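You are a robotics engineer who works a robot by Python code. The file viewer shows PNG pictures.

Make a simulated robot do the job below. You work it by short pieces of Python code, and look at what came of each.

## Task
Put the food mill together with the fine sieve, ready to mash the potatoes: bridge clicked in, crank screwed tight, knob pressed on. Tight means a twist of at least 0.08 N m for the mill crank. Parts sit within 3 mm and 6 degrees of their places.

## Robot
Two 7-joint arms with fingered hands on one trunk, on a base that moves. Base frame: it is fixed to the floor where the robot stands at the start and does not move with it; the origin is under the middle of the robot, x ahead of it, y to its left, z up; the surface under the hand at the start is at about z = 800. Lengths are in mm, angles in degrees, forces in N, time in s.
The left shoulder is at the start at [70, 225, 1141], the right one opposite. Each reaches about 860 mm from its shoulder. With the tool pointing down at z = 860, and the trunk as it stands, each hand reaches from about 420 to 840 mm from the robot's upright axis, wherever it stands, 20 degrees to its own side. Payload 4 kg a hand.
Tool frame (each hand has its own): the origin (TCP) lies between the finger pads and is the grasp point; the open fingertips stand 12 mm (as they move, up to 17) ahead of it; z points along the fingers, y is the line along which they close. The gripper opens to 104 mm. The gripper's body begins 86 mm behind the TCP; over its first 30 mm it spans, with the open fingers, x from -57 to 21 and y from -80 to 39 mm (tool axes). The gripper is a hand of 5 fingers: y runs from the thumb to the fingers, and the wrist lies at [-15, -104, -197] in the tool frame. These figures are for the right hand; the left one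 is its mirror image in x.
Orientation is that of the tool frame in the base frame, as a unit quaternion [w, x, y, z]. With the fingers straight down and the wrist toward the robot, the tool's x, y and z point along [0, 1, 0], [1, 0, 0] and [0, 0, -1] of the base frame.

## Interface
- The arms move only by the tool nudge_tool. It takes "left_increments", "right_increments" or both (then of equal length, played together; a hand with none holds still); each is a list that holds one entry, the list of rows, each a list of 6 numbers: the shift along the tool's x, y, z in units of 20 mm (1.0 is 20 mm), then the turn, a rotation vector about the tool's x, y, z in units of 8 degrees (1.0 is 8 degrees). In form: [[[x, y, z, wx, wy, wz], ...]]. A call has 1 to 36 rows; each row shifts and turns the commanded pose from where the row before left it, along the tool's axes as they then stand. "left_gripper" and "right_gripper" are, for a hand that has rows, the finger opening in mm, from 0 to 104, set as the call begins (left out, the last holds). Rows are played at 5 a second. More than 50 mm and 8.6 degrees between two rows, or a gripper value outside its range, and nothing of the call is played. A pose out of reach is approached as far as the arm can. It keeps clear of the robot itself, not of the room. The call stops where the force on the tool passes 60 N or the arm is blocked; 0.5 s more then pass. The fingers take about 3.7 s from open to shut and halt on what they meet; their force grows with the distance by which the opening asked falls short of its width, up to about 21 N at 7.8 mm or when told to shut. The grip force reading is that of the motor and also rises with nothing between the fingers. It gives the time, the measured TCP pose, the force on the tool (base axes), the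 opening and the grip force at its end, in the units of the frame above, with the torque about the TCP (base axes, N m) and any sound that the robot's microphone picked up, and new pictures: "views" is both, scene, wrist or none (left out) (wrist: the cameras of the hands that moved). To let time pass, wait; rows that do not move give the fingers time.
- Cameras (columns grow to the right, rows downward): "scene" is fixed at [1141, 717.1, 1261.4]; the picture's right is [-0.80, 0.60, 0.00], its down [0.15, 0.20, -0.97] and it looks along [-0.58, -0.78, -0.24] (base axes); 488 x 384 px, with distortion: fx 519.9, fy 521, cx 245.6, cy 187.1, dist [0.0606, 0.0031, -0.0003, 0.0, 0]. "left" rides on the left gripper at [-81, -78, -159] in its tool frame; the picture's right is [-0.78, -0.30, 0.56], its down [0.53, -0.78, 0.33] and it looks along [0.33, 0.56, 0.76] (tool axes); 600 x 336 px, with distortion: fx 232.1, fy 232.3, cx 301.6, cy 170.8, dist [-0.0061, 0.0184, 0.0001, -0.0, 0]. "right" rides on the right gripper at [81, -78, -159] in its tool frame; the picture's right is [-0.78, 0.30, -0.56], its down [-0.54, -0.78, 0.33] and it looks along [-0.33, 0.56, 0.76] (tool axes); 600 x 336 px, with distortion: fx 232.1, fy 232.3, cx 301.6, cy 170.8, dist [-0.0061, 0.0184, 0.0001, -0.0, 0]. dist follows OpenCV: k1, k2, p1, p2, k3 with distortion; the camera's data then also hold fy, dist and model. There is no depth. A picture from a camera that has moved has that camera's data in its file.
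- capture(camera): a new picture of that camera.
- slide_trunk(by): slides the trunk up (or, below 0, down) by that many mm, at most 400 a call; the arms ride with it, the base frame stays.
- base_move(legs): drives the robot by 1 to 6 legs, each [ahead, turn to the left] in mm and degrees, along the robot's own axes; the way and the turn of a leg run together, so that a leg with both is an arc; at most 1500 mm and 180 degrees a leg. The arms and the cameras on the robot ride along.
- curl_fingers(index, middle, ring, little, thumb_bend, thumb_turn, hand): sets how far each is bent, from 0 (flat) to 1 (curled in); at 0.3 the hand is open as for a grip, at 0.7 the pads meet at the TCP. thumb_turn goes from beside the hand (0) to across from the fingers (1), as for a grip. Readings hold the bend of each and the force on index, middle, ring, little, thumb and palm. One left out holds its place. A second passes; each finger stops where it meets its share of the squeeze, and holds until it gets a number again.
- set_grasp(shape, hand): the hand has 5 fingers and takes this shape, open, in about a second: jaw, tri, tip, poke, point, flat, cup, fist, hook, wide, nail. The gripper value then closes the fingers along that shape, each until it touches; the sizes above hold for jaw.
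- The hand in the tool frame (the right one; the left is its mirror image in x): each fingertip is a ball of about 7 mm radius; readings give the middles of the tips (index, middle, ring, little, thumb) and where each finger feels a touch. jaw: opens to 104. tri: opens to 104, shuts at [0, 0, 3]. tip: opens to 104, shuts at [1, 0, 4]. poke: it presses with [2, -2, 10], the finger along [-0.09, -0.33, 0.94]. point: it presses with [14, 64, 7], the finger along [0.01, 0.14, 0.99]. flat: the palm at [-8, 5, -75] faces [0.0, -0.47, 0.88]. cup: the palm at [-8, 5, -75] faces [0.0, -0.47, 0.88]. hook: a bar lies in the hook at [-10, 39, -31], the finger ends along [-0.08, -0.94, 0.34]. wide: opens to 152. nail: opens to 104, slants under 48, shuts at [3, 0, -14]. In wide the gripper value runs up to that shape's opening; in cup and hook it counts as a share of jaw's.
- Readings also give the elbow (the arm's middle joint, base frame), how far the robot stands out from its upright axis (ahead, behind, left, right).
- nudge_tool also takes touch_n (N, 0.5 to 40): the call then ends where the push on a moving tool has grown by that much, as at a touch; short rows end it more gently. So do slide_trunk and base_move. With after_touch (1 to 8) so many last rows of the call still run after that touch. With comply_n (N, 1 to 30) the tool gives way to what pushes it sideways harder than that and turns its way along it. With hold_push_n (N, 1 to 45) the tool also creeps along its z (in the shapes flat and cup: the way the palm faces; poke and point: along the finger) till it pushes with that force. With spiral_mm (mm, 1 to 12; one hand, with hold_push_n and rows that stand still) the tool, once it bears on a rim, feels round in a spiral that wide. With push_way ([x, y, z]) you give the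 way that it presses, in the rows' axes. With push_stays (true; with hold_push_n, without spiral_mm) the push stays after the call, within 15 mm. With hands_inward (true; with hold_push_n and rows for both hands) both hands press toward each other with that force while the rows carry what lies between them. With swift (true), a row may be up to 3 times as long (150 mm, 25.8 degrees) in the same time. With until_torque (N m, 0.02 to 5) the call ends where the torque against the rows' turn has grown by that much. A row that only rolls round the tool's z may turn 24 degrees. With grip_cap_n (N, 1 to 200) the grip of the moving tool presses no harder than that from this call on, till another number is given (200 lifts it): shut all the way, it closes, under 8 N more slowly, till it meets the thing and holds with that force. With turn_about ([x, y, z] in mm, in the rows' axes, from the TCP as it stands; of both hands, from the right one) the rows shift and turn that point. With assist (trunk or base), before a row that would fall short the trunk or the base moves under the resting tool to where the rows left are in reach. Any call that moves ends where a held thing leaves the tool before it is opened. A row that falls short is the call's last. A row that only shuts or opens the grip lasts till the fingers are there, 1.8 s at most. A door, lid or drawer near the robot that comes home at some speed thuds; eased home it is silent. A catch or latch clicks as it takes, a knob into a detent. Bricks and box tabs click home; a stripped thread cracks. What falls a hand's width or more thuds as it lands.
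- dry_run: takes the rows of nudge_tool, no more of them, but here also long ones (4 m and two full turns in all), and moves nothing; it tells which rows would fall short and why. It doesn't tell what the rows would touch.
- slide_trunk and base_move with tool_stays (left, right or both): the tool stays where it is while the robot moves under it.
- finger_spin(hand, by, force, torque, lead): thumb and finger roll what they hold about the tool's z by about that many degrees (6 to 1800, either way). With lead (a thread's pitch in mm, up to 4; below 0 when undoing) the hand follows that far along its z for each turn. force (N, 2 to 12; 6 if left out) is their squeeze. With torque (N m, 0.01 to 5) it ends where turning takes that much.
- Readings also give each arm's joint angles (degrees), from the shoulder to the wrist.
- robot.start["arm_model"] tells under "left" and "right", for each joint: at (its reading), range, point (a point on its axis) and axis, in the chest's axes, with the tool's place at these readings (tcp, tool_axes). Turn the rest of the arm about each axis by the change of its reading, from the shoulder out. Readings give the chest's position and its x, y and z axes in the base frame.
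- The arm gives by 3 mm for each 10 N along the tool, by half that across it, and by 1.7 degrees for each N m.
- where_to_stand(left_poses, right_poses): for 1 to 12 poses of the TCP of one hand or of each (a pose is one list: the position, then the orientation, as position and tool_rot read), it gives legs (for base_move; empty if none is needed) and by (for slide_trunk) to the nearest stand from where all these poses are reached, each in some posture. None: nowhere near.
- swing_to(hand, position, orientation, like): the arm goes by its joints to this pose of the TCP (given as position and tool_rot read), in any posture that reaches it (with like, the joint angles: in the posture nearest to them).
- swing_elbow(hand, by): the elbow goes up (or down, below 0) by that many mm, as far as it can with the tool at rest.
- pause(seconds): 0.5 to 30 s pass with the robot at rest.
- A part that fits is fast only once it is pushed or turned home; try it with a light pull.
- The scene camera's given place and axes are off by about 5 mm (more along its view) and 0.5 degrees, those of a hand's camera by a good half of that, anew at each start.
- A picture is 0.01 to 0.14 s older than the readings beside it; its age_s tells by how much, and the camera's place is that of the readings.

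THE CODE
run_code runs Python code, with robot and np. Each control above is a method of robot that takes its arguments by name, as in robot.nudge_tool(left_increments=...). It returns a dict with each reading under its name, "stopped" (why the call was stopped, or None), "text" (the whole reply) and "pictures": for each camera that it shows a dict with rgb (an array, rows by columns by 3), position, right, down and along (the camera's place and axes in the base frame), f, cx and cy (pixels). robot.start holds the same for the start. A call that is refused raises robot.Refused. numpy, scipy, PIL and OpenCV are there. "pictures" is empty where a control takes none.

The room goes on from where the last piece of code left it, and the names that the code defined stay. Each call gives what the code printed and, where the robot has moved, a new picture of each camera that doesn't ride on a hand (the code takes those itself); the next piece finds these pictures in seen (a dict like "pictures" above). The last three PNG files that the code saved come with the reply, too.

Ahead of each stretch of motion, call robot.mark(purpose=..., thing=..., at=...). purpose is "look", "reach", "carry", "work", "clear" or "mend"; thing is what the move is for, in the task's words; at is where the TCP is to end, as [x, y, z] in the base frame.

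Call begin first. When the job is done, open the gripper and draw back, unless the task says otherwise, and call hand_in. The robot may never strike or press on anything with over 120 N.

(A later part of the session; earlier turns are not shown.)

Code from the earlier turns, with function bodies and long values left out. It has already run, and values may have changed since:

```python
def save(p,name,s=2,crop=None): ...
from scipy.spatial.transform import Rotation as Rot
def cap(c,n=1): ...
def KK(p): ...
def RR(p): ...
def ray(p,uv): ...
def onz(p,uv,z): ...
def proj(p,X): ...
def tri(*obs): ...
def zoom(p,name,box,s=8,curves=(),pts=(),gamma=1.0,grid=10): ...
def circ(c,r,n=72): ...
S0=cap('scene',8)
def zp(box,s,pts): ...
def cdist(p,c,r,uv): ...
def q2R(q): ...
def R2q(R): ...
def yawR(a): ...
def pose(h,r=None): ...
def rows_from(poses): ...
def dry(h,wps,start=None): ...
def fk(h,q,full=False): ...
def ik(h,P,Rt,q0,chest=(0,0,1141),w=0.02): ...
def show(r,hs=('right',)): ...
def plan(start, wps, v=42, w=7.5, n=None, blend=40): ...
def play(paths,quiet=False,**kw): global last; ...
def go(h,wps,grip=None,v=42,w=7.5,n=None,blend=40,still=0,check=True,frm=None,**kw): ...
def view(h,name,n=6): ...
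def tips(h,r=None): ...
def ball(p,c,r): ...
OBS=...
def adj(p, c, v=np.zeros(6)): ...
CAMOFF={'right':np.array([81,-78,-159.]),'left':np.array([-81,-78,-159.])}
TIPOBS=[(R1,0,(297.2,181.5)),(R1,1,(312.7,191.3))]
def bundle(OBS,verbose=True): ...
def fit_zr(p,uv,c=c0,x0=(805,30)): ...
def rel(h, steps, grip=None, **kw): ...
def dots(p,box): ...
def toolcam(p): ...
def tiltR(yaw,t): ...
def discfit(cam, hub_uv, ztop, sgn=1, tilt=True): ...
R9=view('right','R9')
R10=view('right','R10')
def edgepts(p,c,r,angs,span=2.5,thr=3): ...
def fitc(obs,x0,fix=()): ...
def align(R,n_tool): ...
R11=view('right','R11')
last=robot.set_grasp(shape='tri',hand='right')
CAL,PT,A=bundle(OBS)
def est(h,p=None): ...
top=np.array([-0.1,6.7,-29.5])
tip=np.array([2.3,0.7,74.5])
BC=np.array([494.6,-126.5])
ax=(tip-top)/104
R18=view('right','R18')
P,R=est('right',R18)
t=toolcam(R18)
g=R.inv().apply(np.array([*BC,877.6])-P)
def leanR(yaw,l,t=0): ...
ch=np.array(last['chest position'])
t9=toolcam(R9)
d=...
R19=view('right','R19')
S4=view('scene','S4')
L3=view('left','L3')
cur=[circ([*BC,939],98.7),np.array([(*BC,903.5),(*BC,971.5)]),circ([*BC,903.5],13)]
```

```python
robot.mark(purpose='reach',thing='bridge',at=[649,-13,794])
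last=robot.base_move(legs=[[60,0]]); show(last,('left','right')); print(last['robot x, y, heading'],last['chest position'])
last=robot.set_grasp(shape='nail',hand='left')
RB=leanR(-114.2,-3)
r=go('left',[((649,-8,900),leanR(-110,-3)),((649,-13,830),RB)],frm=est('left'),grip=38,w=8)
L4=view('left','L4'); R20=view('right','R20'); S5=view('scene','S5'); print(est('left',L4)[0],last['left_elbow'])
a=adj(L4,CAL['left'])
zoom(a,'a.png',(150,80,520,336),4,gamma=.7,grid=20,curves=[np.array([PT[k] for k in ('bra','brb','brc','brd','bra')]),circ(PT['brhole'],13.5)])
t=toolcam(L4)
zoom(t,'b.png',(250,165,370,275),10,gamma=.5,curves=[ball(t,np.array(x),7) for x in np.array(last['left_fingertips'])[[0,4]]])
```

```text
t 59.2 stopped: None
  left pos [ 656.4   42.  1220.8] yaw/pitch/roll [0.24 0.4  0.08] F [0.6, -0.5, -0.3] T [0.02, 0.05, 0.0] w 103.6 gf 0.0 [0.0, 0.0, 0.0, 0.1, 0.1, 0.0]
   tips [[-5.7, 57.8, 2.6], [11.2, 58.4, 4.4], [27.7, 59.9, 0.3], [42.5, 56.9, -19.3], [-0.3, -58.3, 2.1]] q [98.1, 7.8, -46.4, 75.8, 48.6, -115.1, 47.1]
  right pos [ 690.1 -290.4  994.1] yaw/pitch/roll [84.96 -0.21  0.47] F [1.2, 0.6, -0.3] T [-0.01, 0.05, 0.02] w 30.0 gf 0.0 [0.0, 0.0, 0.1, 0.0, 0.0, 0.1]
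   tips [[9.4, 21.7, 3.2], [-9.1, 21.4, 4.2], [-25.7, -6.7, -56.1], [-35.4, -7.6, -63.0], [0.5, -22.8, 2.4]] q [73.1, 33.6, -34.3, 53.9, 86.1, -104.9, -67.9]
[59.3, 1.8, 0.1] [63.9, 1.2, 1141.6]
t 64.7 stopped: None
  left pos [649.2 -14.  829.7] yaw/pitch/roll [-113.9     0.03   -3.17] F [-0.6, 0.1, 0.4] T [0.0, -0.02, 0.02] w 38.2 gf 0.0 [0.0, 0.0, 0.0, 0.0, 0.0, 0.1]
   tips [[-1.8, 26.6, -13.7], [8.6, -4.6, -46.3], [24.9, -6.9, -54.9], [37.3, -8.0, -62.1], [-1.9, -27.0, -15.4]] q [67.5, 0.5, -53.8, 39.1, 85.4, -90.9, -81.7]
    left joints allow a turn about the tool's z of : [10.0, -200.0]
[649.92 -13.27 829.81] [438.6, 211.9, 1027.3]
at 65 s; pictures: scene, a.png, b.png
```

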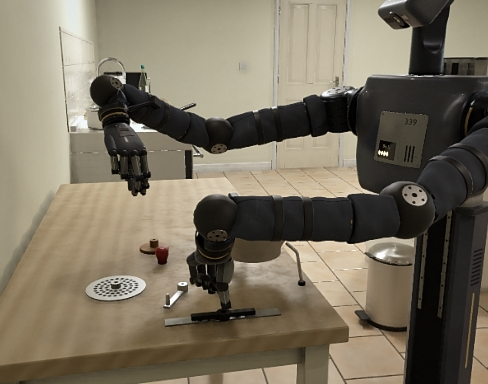

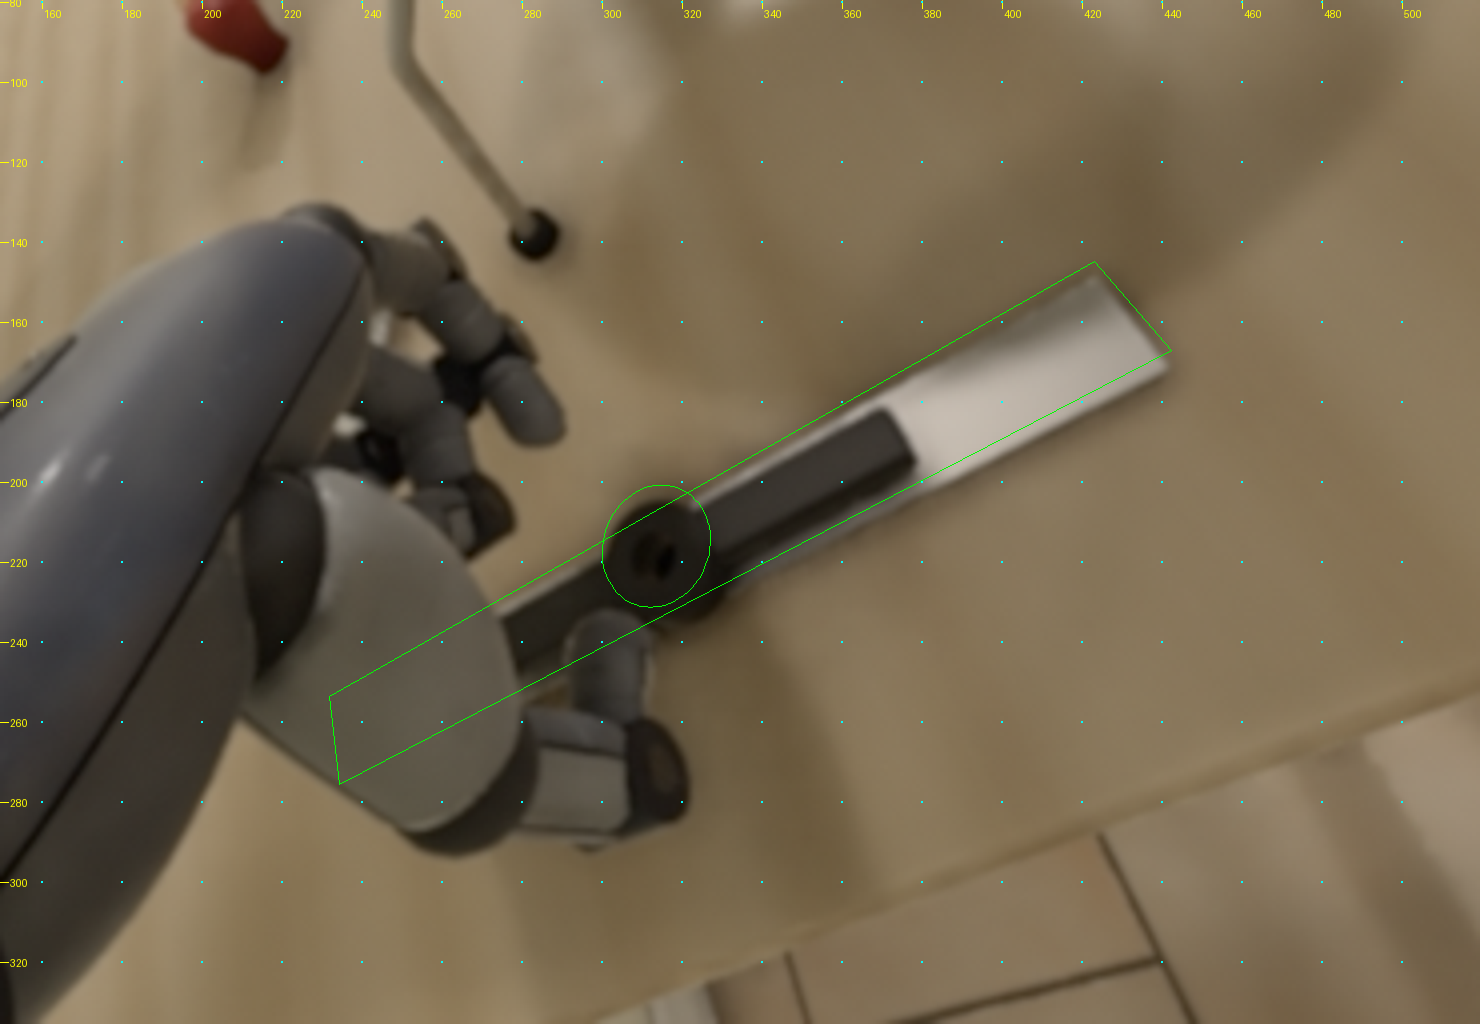

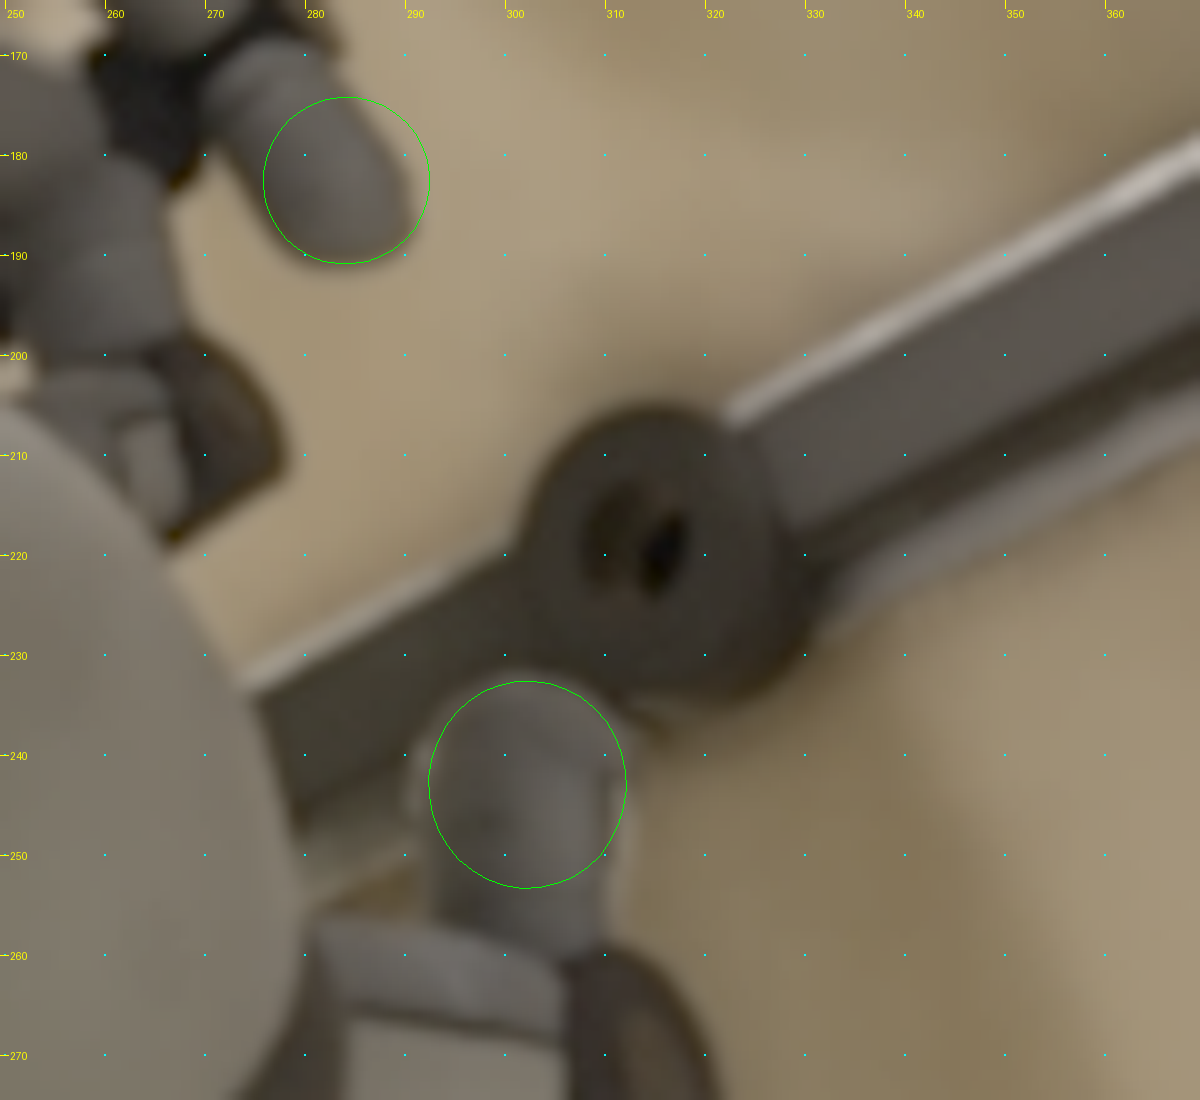

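```python
OBS['brhole']+=[(L4,(314,218.8))]
OBS['brc']+=[(L4,(441.5,171.2))]; OBS['brd']+=[(L4,(423,148.5))]
OBS['crankhub']+=[(R19,(269.7,171.4))]
OBS['shaft']=[(S4,(252.2,202.6)),(L3,(557,262)),(R19,(219.6,31.8))]
OBS['shafthub']=[(L3,(543.2,263.2)),(R19,(205,73.8))]
OBS['bt2']=[(L3,(489.8,244.4)),(R19,(243.5,78))]
TIPOBS+=[(L4,0,(283,183)),(L4,4,(301.5,242))]
CALn,PT,A=bundle(OBS)
for C in (CAL,CALn):
    a=adj(L4,C['left']); print(onz(a,(314,218.8),813),onz(a,(441.5,171.2),803),onz(a,(423,148.5),803))
    print(fitc([(a,zp((250,165),10,[(650,402),(560,445),(520,520),(700,408)]))],[648,-10,813,13.5],fix=(2,3)),fitc([(a,zp((250,165),10,[(818,600),(790,675),(720,706),(670,700)]))],[648,-10,801,13.5],fix=(2,3)))
print(L4['position']-L4['tcp'][1].apply(CAMOFF['left']))
zoom(R20,'a.png',(0,0,400,300),4,gamma=.7,grid=20)
```

```text
scene [-0.64  0.55 -7.26 -0.4  -0.23  0.17]
left [ 2.75 -0.47 -0.26 -0.05 -0.11  0.02]
right [ 1.26  0.92  1.95 -0.18  0.   -0.17]
S0 [ 0.  0. -0.  0. -0. -0.]
L0 [ 0.13 -0.39 -0.19 -0.03  0.01 -0.01]
R0 [-0.38  0.89  0.42  0.08 -0.01  0.08]
R13 [ 0.33  0.48 -0.3   0.02 -0.01 -0.  ]
R19 [ 0.18  0.11  0.11  0.02 -0.03 -0.  ]
L4 [-0.36 -0.24  0.29 -0.02  0.02 -0.01]
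R1 [-0.09 -0.22 -0.11 -0.    0.01 -0.  ]
R4 [-0.02 -0.95 -0.12 -0.03 -0.   -0.08]
S4 [-0. -0.  0. -0.  0.  0.]
L3 [ 0.11  0.25 -0.08  0.03 -0.01  0.  ]
coarse [ 756.9  -250.31  812.06] +- [1.04 0.85 1.42] [[-0.0, -0.1], [-0.2, 0.2], [0.2, 0.3], [0.0, -0.0]]
crankhub [ 651.28 -157.47  813.42] +- [0.77 0.74 1.28] [[0.1, -0.1], [-0.0, 0.3], [0.1, 0.1], [0.1, 0.1], [0.3, -0.1]]
crankpin [ 709.98 -111.84  824.04] +- [0.9  0.86 1.34] [[0.1, 0.3], [0.5, -0.3], [-0.2, -0.3], [0.0, -0.0]]
bra [741.82 -66.72 800.31] +- [0.95 0.93 1.42] [[0.1, 0.0], [0.0, 0.0], [0.2, -0.1]]
brb [751.82 -46.14 800.15] +- [0.97 0.95 1.42] [[-0.0, 0.0], [0.1, 0.1], [0.1, -0.1]]
brc [554.83  43.11 799.71] +- [0.85 0.85 1.52] [[0.2, 0.0], [0.1, -0.6], [0.1, -0.1]]
brd [545.04  21.11 799.33] +- [0.84 0.87 1.49] [[-0.1, 0.0], [-0.0, 0.1], [-0.0, -0.0]]
brhole [648.42 -11.78 809.73] +- [0.74 0.84 1.38] [[-0.1, 0.1], [-0.1, 0.3], [-0.1, -0.1]]
knob [ 611.53 -320.72  831.81] +- [0.98 0.68 1.46] [[0.1, 0.3], [0.3, -0.0], [-0.4, -0.2], [0.7, -0.2], [-0.2, 0.4]]
rotortop [ 585.78 -414.74  917.34] +- [1.06 0.7  1.37] [[0.5, -0.5], [0.4, -0.6], [-0.0, 0.2], [-0.3, 0.2], [0.1, -0.1]]
rotorhub [ 586.7  -414.75  849.01] +- [1.02 0.73 1.46] [[0.0, -0.1], [-0.1, -0.2], [-0.0, 0.1], [0.0, 0.0], [0.0, -0.0]]
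bladetip1 [ 535.85 -395.15  816.23] +- [0.93 0.71 1.49] [[-0.1, 0.1], [-0.4, 0.2], [0.7, 0.1], [-0.1, 0.2], [-0.1, -0.3]]
bladetip2 [ 636.22 -388.55  847.32] +- [1.37 0.72 1.69] [[0.1, -0.1], [-0.1, -0.1], [0.1, 0.1], [-0.1, 0.0]]
lug1 [ 594.72 -154.53  946.59] +- [0.79 0.71 1.27] [[-0.7, -0.0], [0.0, -0.2], [-0.7, 0.3]]
lug2 [ 581.54 -183.03  946.53] +- [0.77 0.69 1.27] [[-0.3, -0.0], [0.0, -0.0], [-0.2, 0.1]]
fine [ 372.69 -438.19  811.76] +- [1.15 1.19 2.88] [[0.1, 0.1], [-0.0, -0.0]]
shaft [ 494.33 -125.5   968.02] +- [0.83 0.92 1.24] [[-0.0, -0.2], [-0.1, 0.0], [-0.1, 0.1]]
shafthub [ 494.82 -126.03  900.15] +- [0.89 1.05 1.61] [[-0.0, -0.1], [-0.1, -0.0]]
bt2 [537.73 -88.8  897.37] +- [0.88 1.08 1.68] [[0.1, 0.1], [0.1, 0.1]]
[648.27  -9.49 813.  ] [556.54  44.17 803.  ] [547.02  22.73 803.  ]
(array([648.91,  -8.93, 813.  ,  13.5 ]), 4, 0.09) (array([647.01, -10.  , 801.  ,  13.5 ]), 4, 0.08)
[648.15  -9.41 813.  ] [556.42  44.25 803.  ] [546.89  22.81 803.  ]
(array([648.79,  -8.87, 813.  ,  13.5 ]), 4, 0.09) (array([646.88,  -9.93, 801.  ,  13.5 ]), 4, 0.08)
[650.64 -12.53 829.92]
at 65 s; pictures: a.png
```

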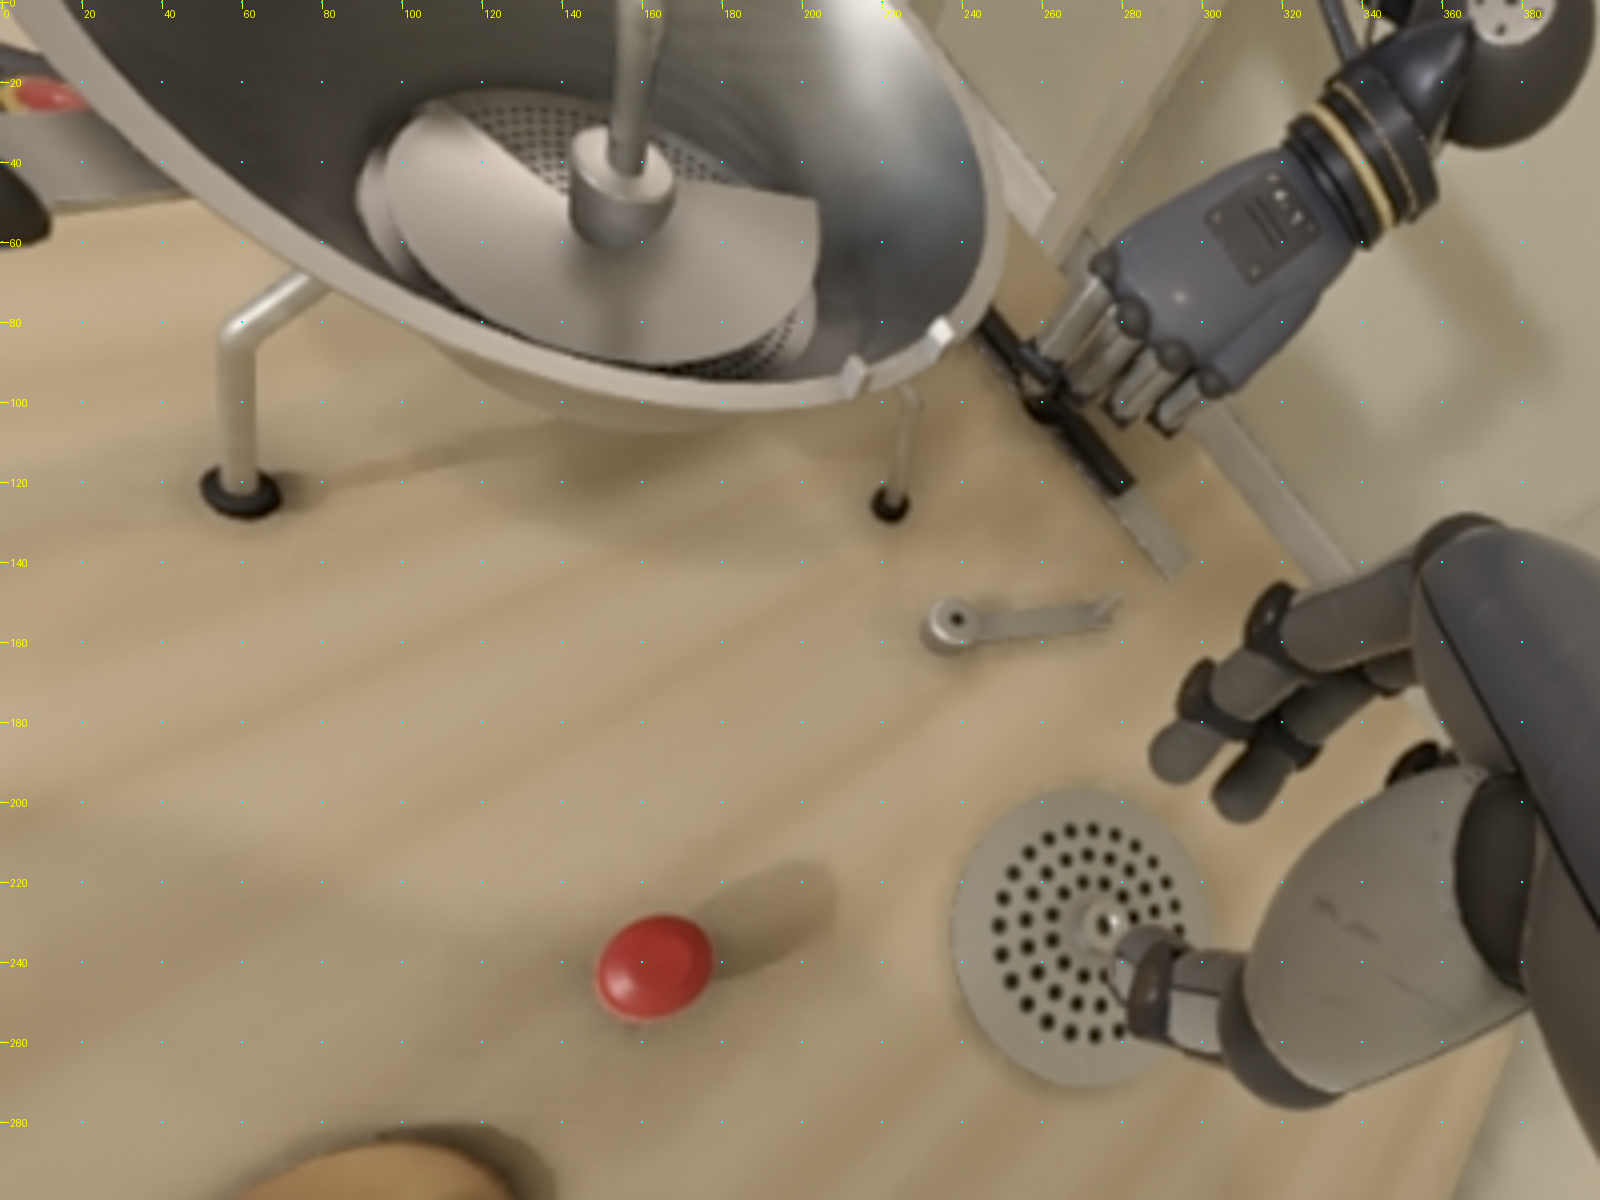

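```python
CAL['left']=CALn['left']
Pc=L4['position']-L4['tcp'][1].apply(CAMOFF['left']); R=L4['tcp'][1]
Pg=np.array([648.2,-10.4,812])-R.apply([-2.2,-0.6,-14.5]); print(Pg)
r=go('left',[(Pg,R)],frm=(Pc,R),n=3,quiet=True)
r=rel('left',[(0,0,-2)]+[(0,0,0)]*4,hold_push_n=3)
L5=view('left','L5'); print(est('left',L5)[0])
t=toolcam(L5)
zoom(t,'b.png',(250,165,370,275),10,gamma=.5,curves=[ball(t,np.array(x),7) for x in np.array(last['left_fingertips'])[[0,4]]]+[circ([-2.4,-.6,-19.2],13.5),circ([-1.8,-.6,-7.2],13.5)])
```

```text
[649.24 -11.51 797.4 ]
t 67.0 stopped: None
  left pos [649.3 -14.  793.7] yaw/pitch/roll [-113.91    0.14   -3.19] F [0.1, -0.1, 3.8] T [-0.03, 0.05, -0.01] w 37.8 gf 0.0 [3.0, 0.1, 0.0, 0.0, 0.7, 0.1]
   tips [[-2.0, 25.8, -14.2], [8.6, -4.6, -46.3], [24.9, -6.9, -54.9], [37.3, -8.0, -62.1], [-1.9, -27.0, -15.4]] q [65.5, -1.1, -54.0, 34.1, 84.1, -88.2, -86.3]
    left_mean force : [-0.12, 0.29, 1.67]
    left_touch : [[-4.8, 22.2, -6.3], None, None, None, [2.0, -21.9, -7.1]]
    right_mean force : [-0.23, 0.29, -0.01]
    left joints allow a turn about the tool's z of : [10.0, -180.0]
[649.   -13.01 793.82]
at 67 s; pictures: scene, b.png
```

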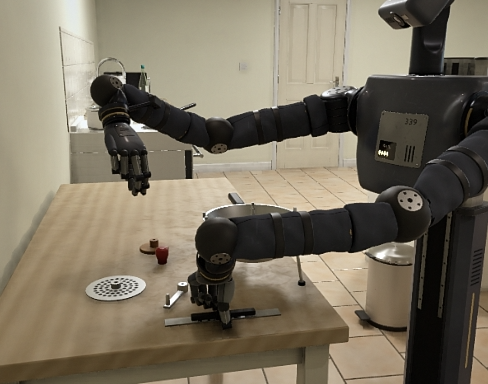

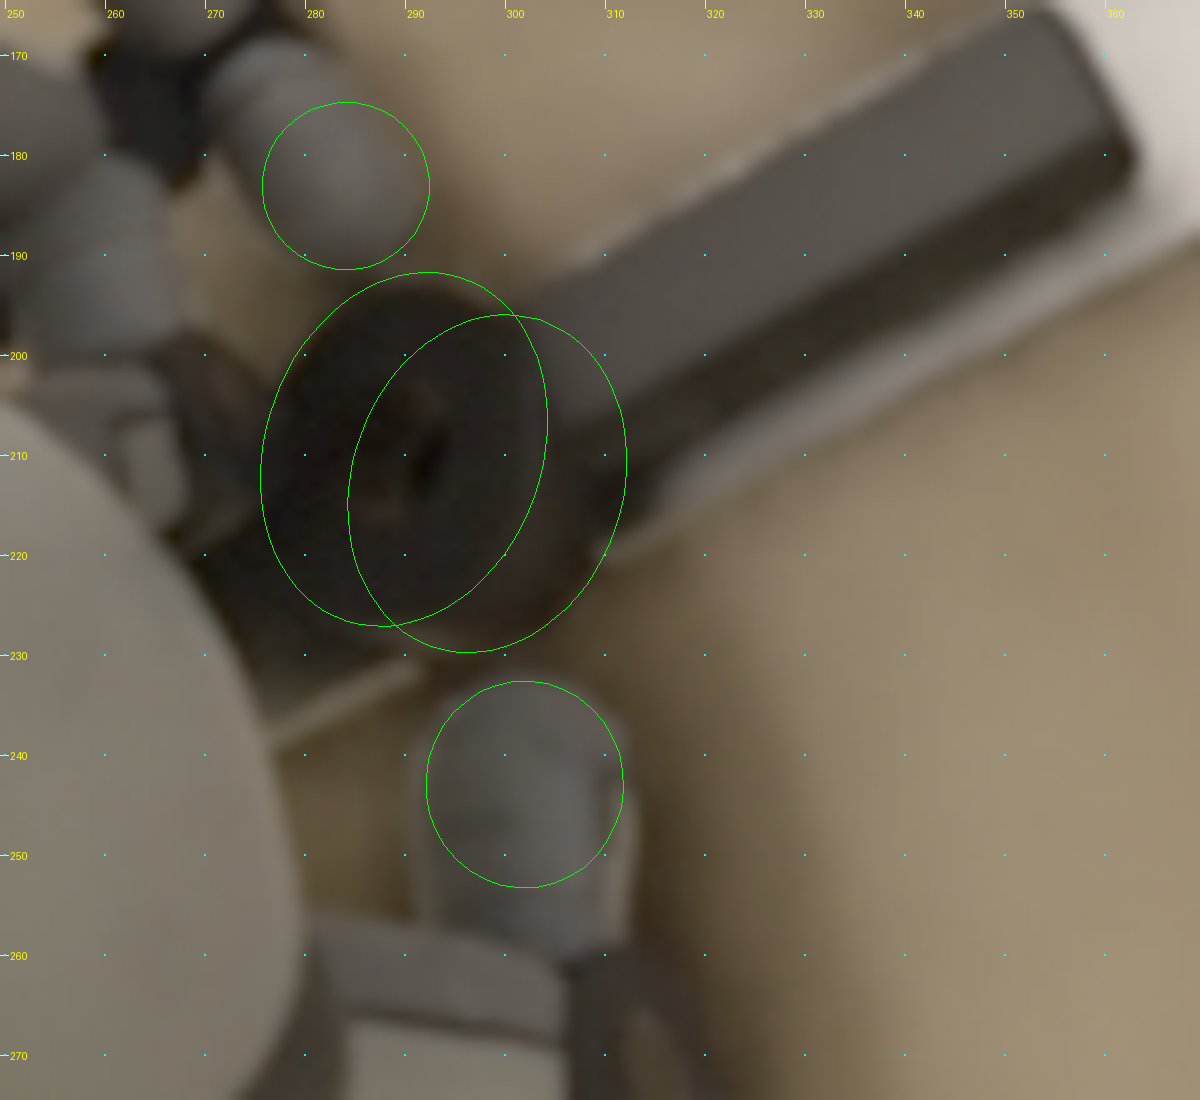

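```python
r=rel('left',[(0,0,0)]*3,grip=0,grip_cap_n=10,hold_push_n=3)
robot.mark(purpose='carry',thing='bridge',at=[496,-127,932])
r=rel('left',[(0,0,3),(0,0,6),(0,0,8)])
L6=view('left','L6'); S6=view('scene','S6'); print(est('left',L6)[0])
t=toolcam(L6)
zoom(t,'a.png',(230,110,460,280),6,gamma=.5,curves=[ball(t,np.array(x),7) for x in np.array(last['left_fingertips'])[[0,4]]]+[circ([-2.4,-.6,-19.2],13.5)])
zoom(toolcam(L5),'b.png',(230,110,460,280),6,gamma=.5)
zoom(S6,'c.png',(155,280,290,335),8)
```

```text
t 68.9 stopped: None
  left pos [649.2 -13.7 793.6] yaw/pitch/roll [-114.01    0.03   -3.17] F [0.4, 0.5, 2.6] T [-0.02, 0.0, -0.05] w 22.1 gf 10.0 [11.5, 0.0, 0.1, 0.0, 11.6, 0.1]
   tips [[-2.4, 17.9, -13.8], [9.3, -3.2, -56.5], [25.2, -6.9, -63.6], [35.7, -8.3, -69.0], [-2.0, -19.9, -14.8]] q [65.4, -1.1, -53.9, 34.1, 84.1, -88.3, -86.5]
    left_mean force : [0.34, 0.09, 2.79]
    left_touch : [[-3.3, 14.0, -11.0], None, None, None, [-2.9, -14.0, -11.7]]
    right_mean force : [-0.19, 0.15, -0.09]
    left joints allow a turn about the tool's z of : [10.0, -180.0]
t 70.0 stopped: None
  left pos [648.4 -13.5 807.8] yaw/pitch/roll [-113.9     0.03   -3.17] F [1.1, 0.9, -1.3] T [-0.02, 0.0, -0.03] w 21.4 gf 10.5 [9.2, 0.0, 0.1, 0.0, 9.1, 0.0]
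   tips [[-2.0, 18.2, -14.3], [9.4, -2.0, -59.2], [25.5, -3.7, -65.7], [37.0, -5.6, -69.8], [-2.9, -18.2, -14.5]] q [66.0, -0.2, -53.4, 36.8, 84.1, -89.6, -84.2]
    left_touch : [[-1.4, 12.9, -11.6], None, None, None, [-3.1, -13.5, -13.8]]
    left joints allow a turn about the tool's z of : [10.0, -180.0]
[649.02 -13.27 808.06]
at 70 s; pictures: scene, a.png, b.png, c.png
```

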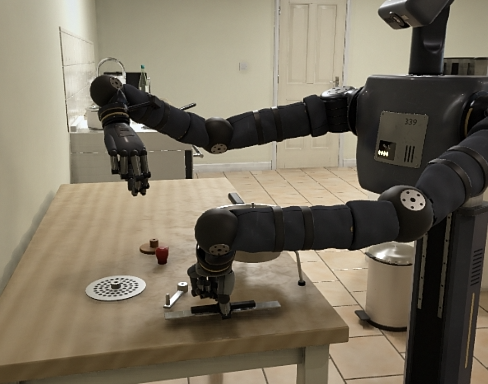

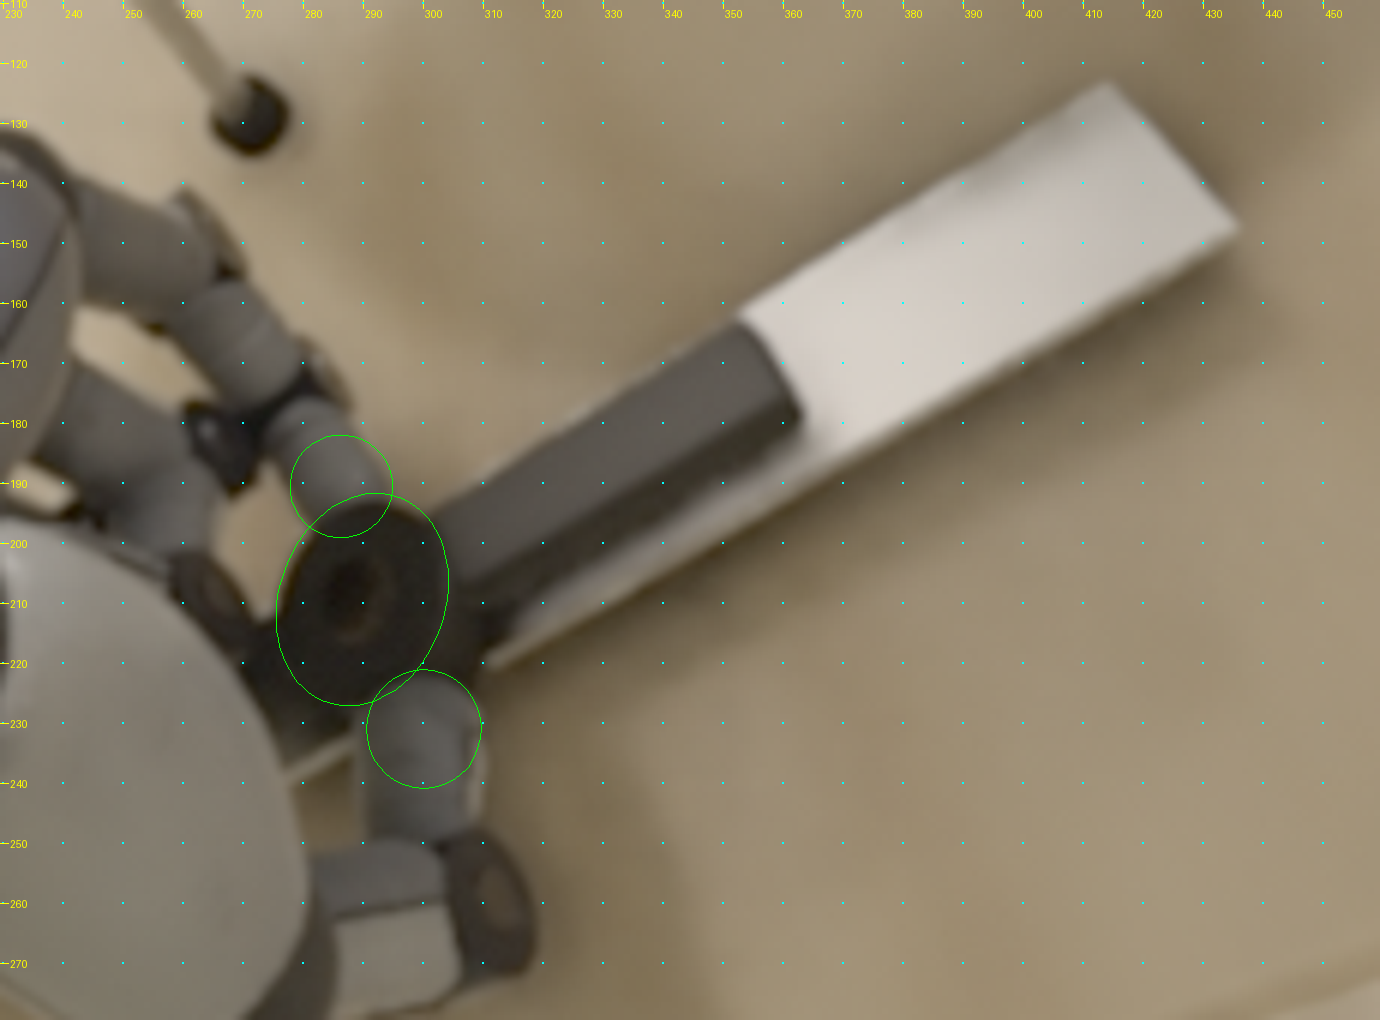

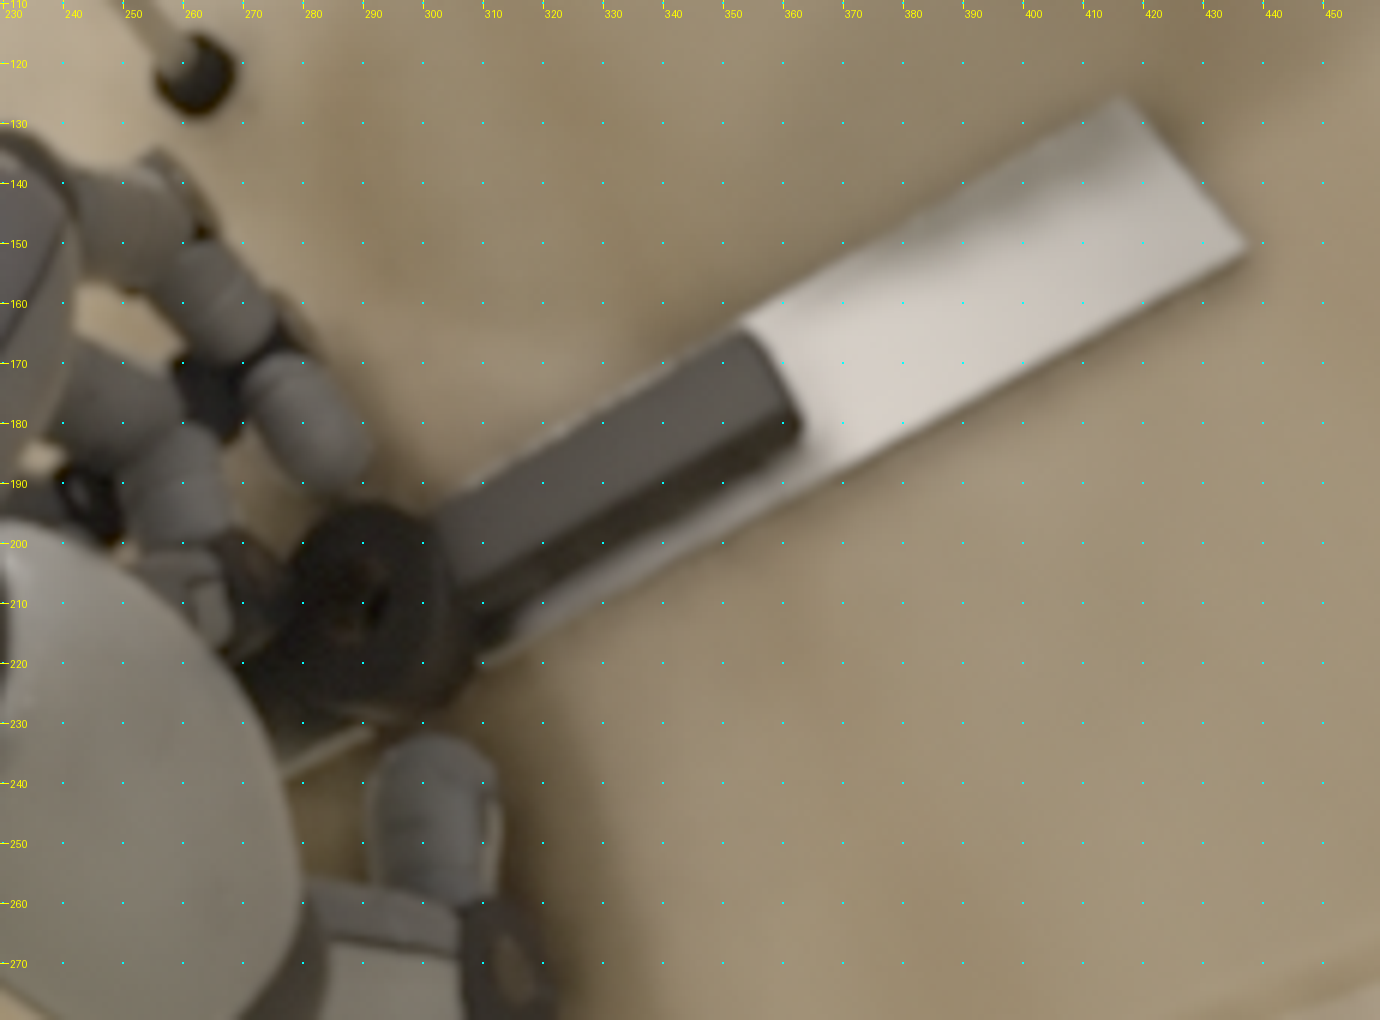

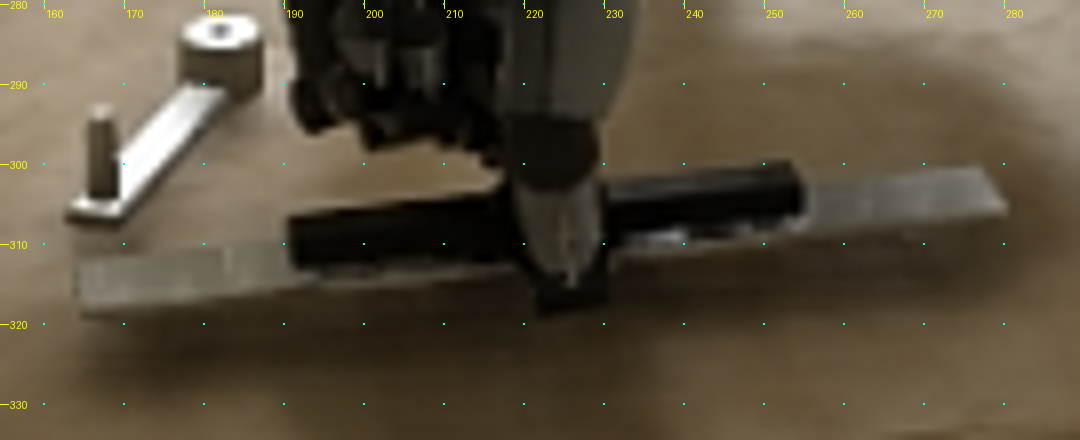

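```python
P,R=est('left',L6); RB=Rot.from_euler('z',1.0,degrees=True)*R
r=go('left',[((648,-12,985),R),((530,-100,992),RB),((495.6,-127.5,974),RB)],frm=(P,R),v=34,blend=30)
L7=view('left','L7'); S7=view('scene','S7'); R21=view('right','R21'); print(est('left',L7)[0],last['left_elbow'])
cur=[circ([*BC,938.5],98.7),np.array([(*BC,902.5),(*BC,970.5)]),circ([*BC,902.5],13)]
a=adj(L7,CAL['left'])
zoom(a,'a.png',(230,100,480,336),5,gamma=.6,curves=cur)
zoom(adj(R21,CAL['right']),'b.png',(80,0,330,130),6,gamma=.6,curves=cur)
zoom(adj(S7,CAL['scene']),'c.png',(190,170,315,245),10,curves=cur)
```

```text
t 73.0 stopped: None
  left pos [ 493.9 -126.1  974.1] yaw/pitch/roll [-112.85    0.11   -2.94] F [0.8, -0.7, -2.4] T [0.0, 0.01, -0.01] w 21.3 gf 9.3 [10.1, 0.0, 0.0, 0.1, 10.1, 0.1]
   tips [[-3.3, 17.8, -14.1], [9.4, -2.0, -59.2], [25.5, -3.7, -65.7], [37.0, -5.6, -69.8], [-2.3, -18.7, -14.6]] q [71.4, 2.3, -59.8, 83.5, 91.7, -87.9, -35.9]
    left_touch : [[-3.5, 12.8, -11.9], None, None, None, [-1.8, -13.9, -13.0]]
    left joints allow a turn about the tool's z of : [80.0, -170.0]
[ 494.38 -125.42  973.5 ] [447.2, 222.2, 1047.4]
at 73 s; pictures: scene, a.png, b.png, c.png
```

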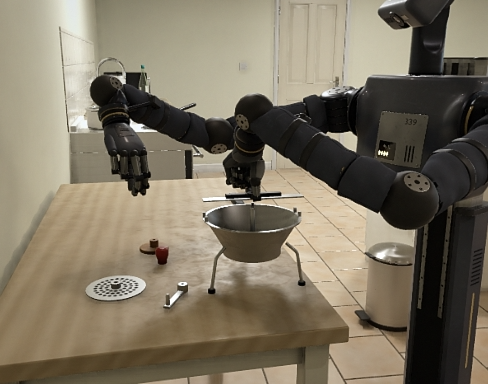

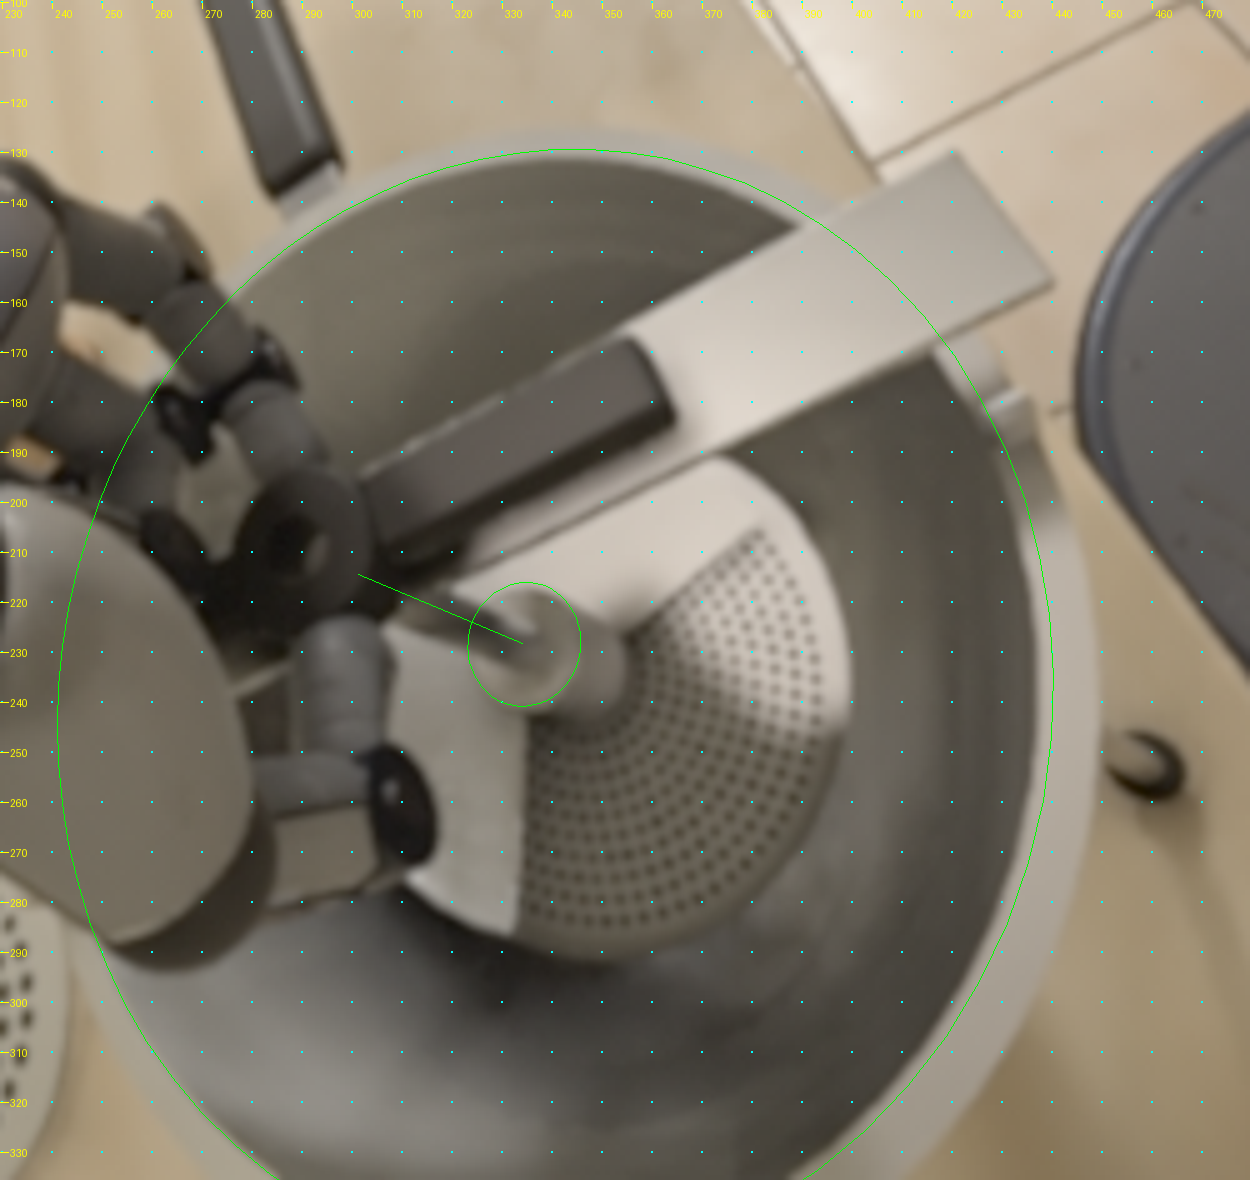

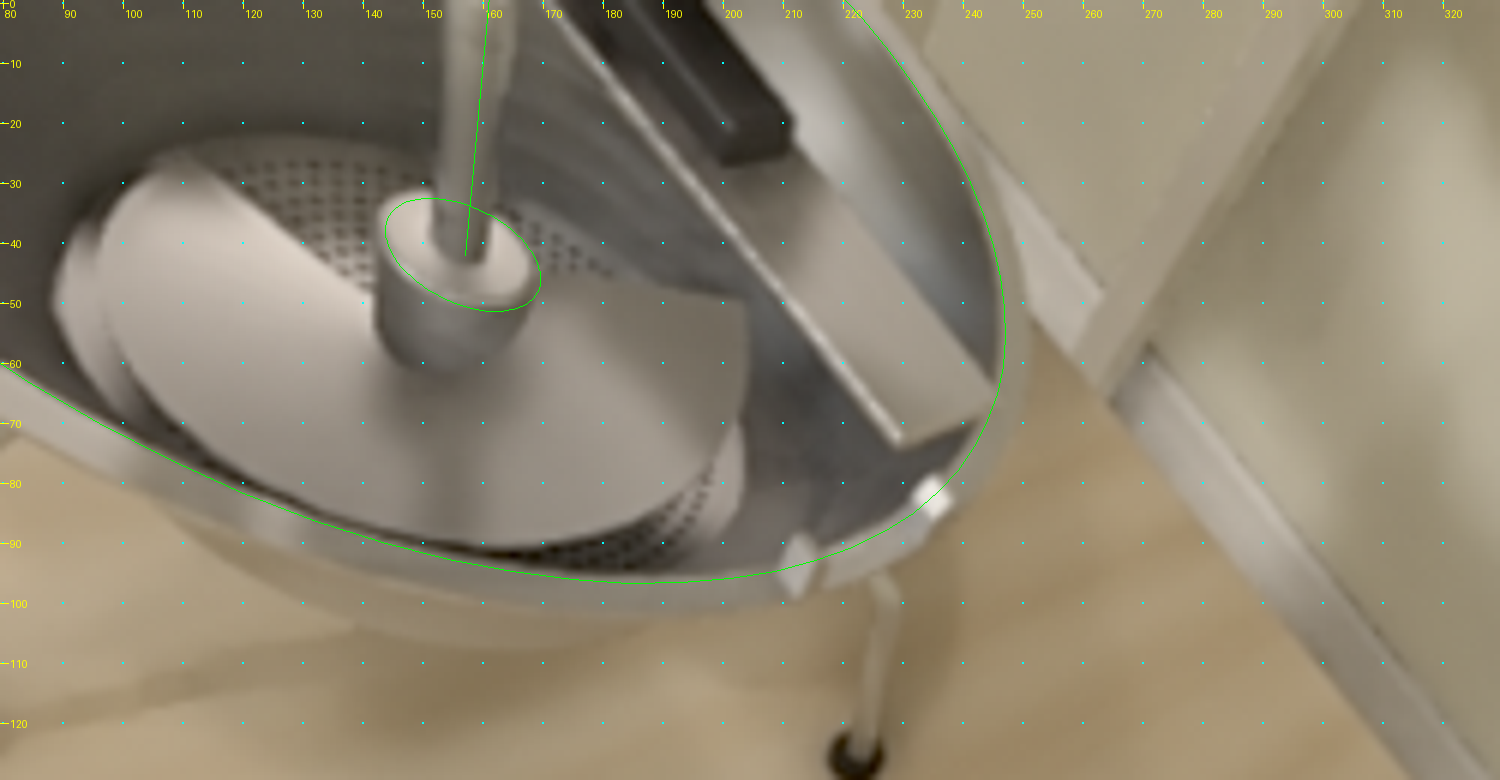

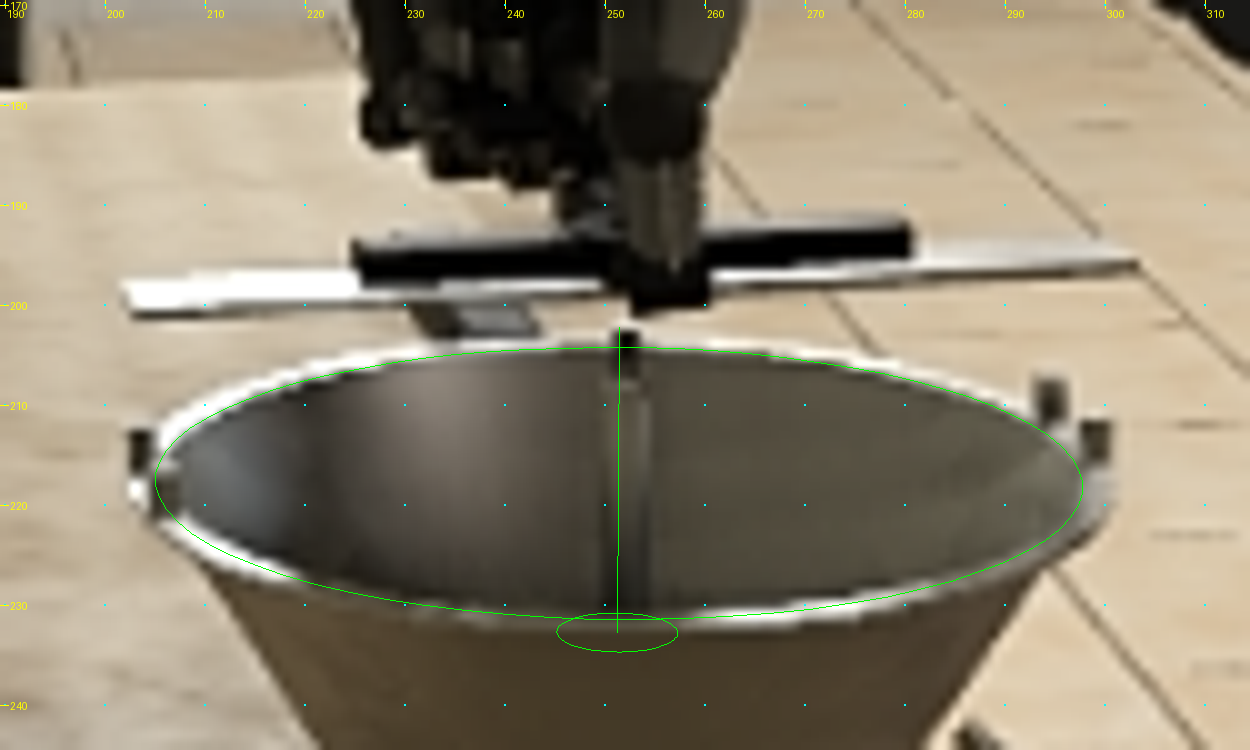

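```python
OBS['lug1']+=[(R21,(235.2,80.5))]; OBS['lug2']+=[(R21,(212.5,91.5))]
OBS['lug3']=[(S0,(299,211.7)),(R10,(157.8,184.5)),(R11,(188.3,86)),(L7,(431,180))]
OBS['lug4']=[(S0,(294.5,207.7)),(R10,(149.5,242)),(R11,(175.5,189))]
OBS['shafthub']+=[(L7,(334.2,229.3)),(R21,(155.7,40.8))]
OBS['bt2']+=[(R21,(203.5,49.5)),(L7,(333,286.5))]
O2=dict(OBS)
O2['a']=[(R21,(229.7,73.0)),(S7,(201.5,197.7))]; O2['b']=[(R21,(245.8,65.3)),(S7,(202.7,200.6))]
O2['c']=[(L7,(440.5,156)),(S7,(303.3,195.5))]; O2['d']=[(L7,(420.3,129.3)),(S7,(298.5,193))]
C2,P2,A=bundle(O2,False)
for k in ('lug1','lug2','lug3','lug4','shaft','shafthub','a','b','c','d','bra','brc'): print(k,P2[k],[np.round(proj(A[p['name']],P2[k])[0]-uv,1).tolist() for p,uv in O2[k]])
print(C2)
m1=(P2['lug1']+P2['lug2'])/2;m2=(P2['lug3']+P2['lug4'])/2; print('lugs',(m1+m2)/2,np.degrees(np.arctan2(*(m1-m2)[[1,0]])),m1-m2)
m1=(P2['a']+P2['b'])/2;m2=(P2['c']+P2['d'])/2; print('bridge',(m1+m2)/2,np.degrees(np.arctan2(*(m1-m2)[[1,0]])),m1-m2,np.linalg.norm(m1-m2))
print('hole',onz(A['L7'],(288.8,208.6),(m1+m2)[2]/2+10), A['L7']['position']-adj(L7,C2['left'])['position'])
P,R=est('left',L7); print(P+R.apply([-2.6,-.5,-14.3]),L7['position']-R.apply(CAMOFF['left']))
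```

```text
lug1 [ 593.69 -154.43  948.37] [[-0.2, -0.4], [0.1, -0.1], [-1.1, -0.0], [-0.0, 0.5]]
lug2 [ 580.66 -183.51  946.79] [[-0.1, 0.2], [0.3, 0.1], [-0.1, 0.6], [0.7, -0.2]]
lug3 [410.24 -70.68 948.01] [[-0.2, -0.3], [0.0, 0.1], [-0.0, -0.0], [0.1, 0.2]]
lug4 [ 396.36 -101.97  946.93] [[-0.7, -0.1], [-0.0, -0.1], [-0.0, 0.0]]
shaft [ 494.78 -125.56  969.  ] [[-0.1, -0.1], [-0.0, 0.1], [-0.0, 0.0]]
shafthub [ 495.67 -125.91  901.12] [[-0.4, -0.2], [0.2, 0.1], [0.1, -0.5], [-0.2, -0.0]]
a [ 586.97 -182.08  981.15] [[-0.1, -0.2], [-0.5, 0.2]]
b [ 595.8  -160.68  981.66] [[0.0, 0.1], [0.2, -0.1]]
c [403.05 -66.47 983.08] [[0.0, -0.0], [-0.2, 0.0]]
d [392.73 -87.8  982.6 ] [[-0.2, 0.0], [1.4, 0.0]]
bra [741.3  -67.1  801.27] [[0.1, 0.0], [0.0, 0.1], [0.1, -0.1]]
brc [554.66  42.94 801.05] [[0.2, 0.1], [0.0, -0.6], [0.0, -0.1]]
{'scene': array([-1.37,  0.13, -5.86, -0.43, -0.25,  0.26]), 'left': array([ 2.81, -0.25, -0.99, -0.15, -0.08,  0.  ]), 'right': array([ 1.09,  0.97,  0.99, -0.16, -0.04, -0.22])}
lugs [ 495.24 -127.65  947.52] -24.199759524288755 [183.88 -82.64   0.11]
bridge [ 494.64 -124.26  982.12] -25.967909913343686 [193.49 -94.24  -1.44] 215.22873007285168
hole [ 494.04 -124.35  992.12] [ 0.47  0.36 -0.14]
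[ 492.84 -124.26  987.92] [ 494.85 -124.74  972.9 ]
at 73 s; pictures: none, as the robot has not moved
```

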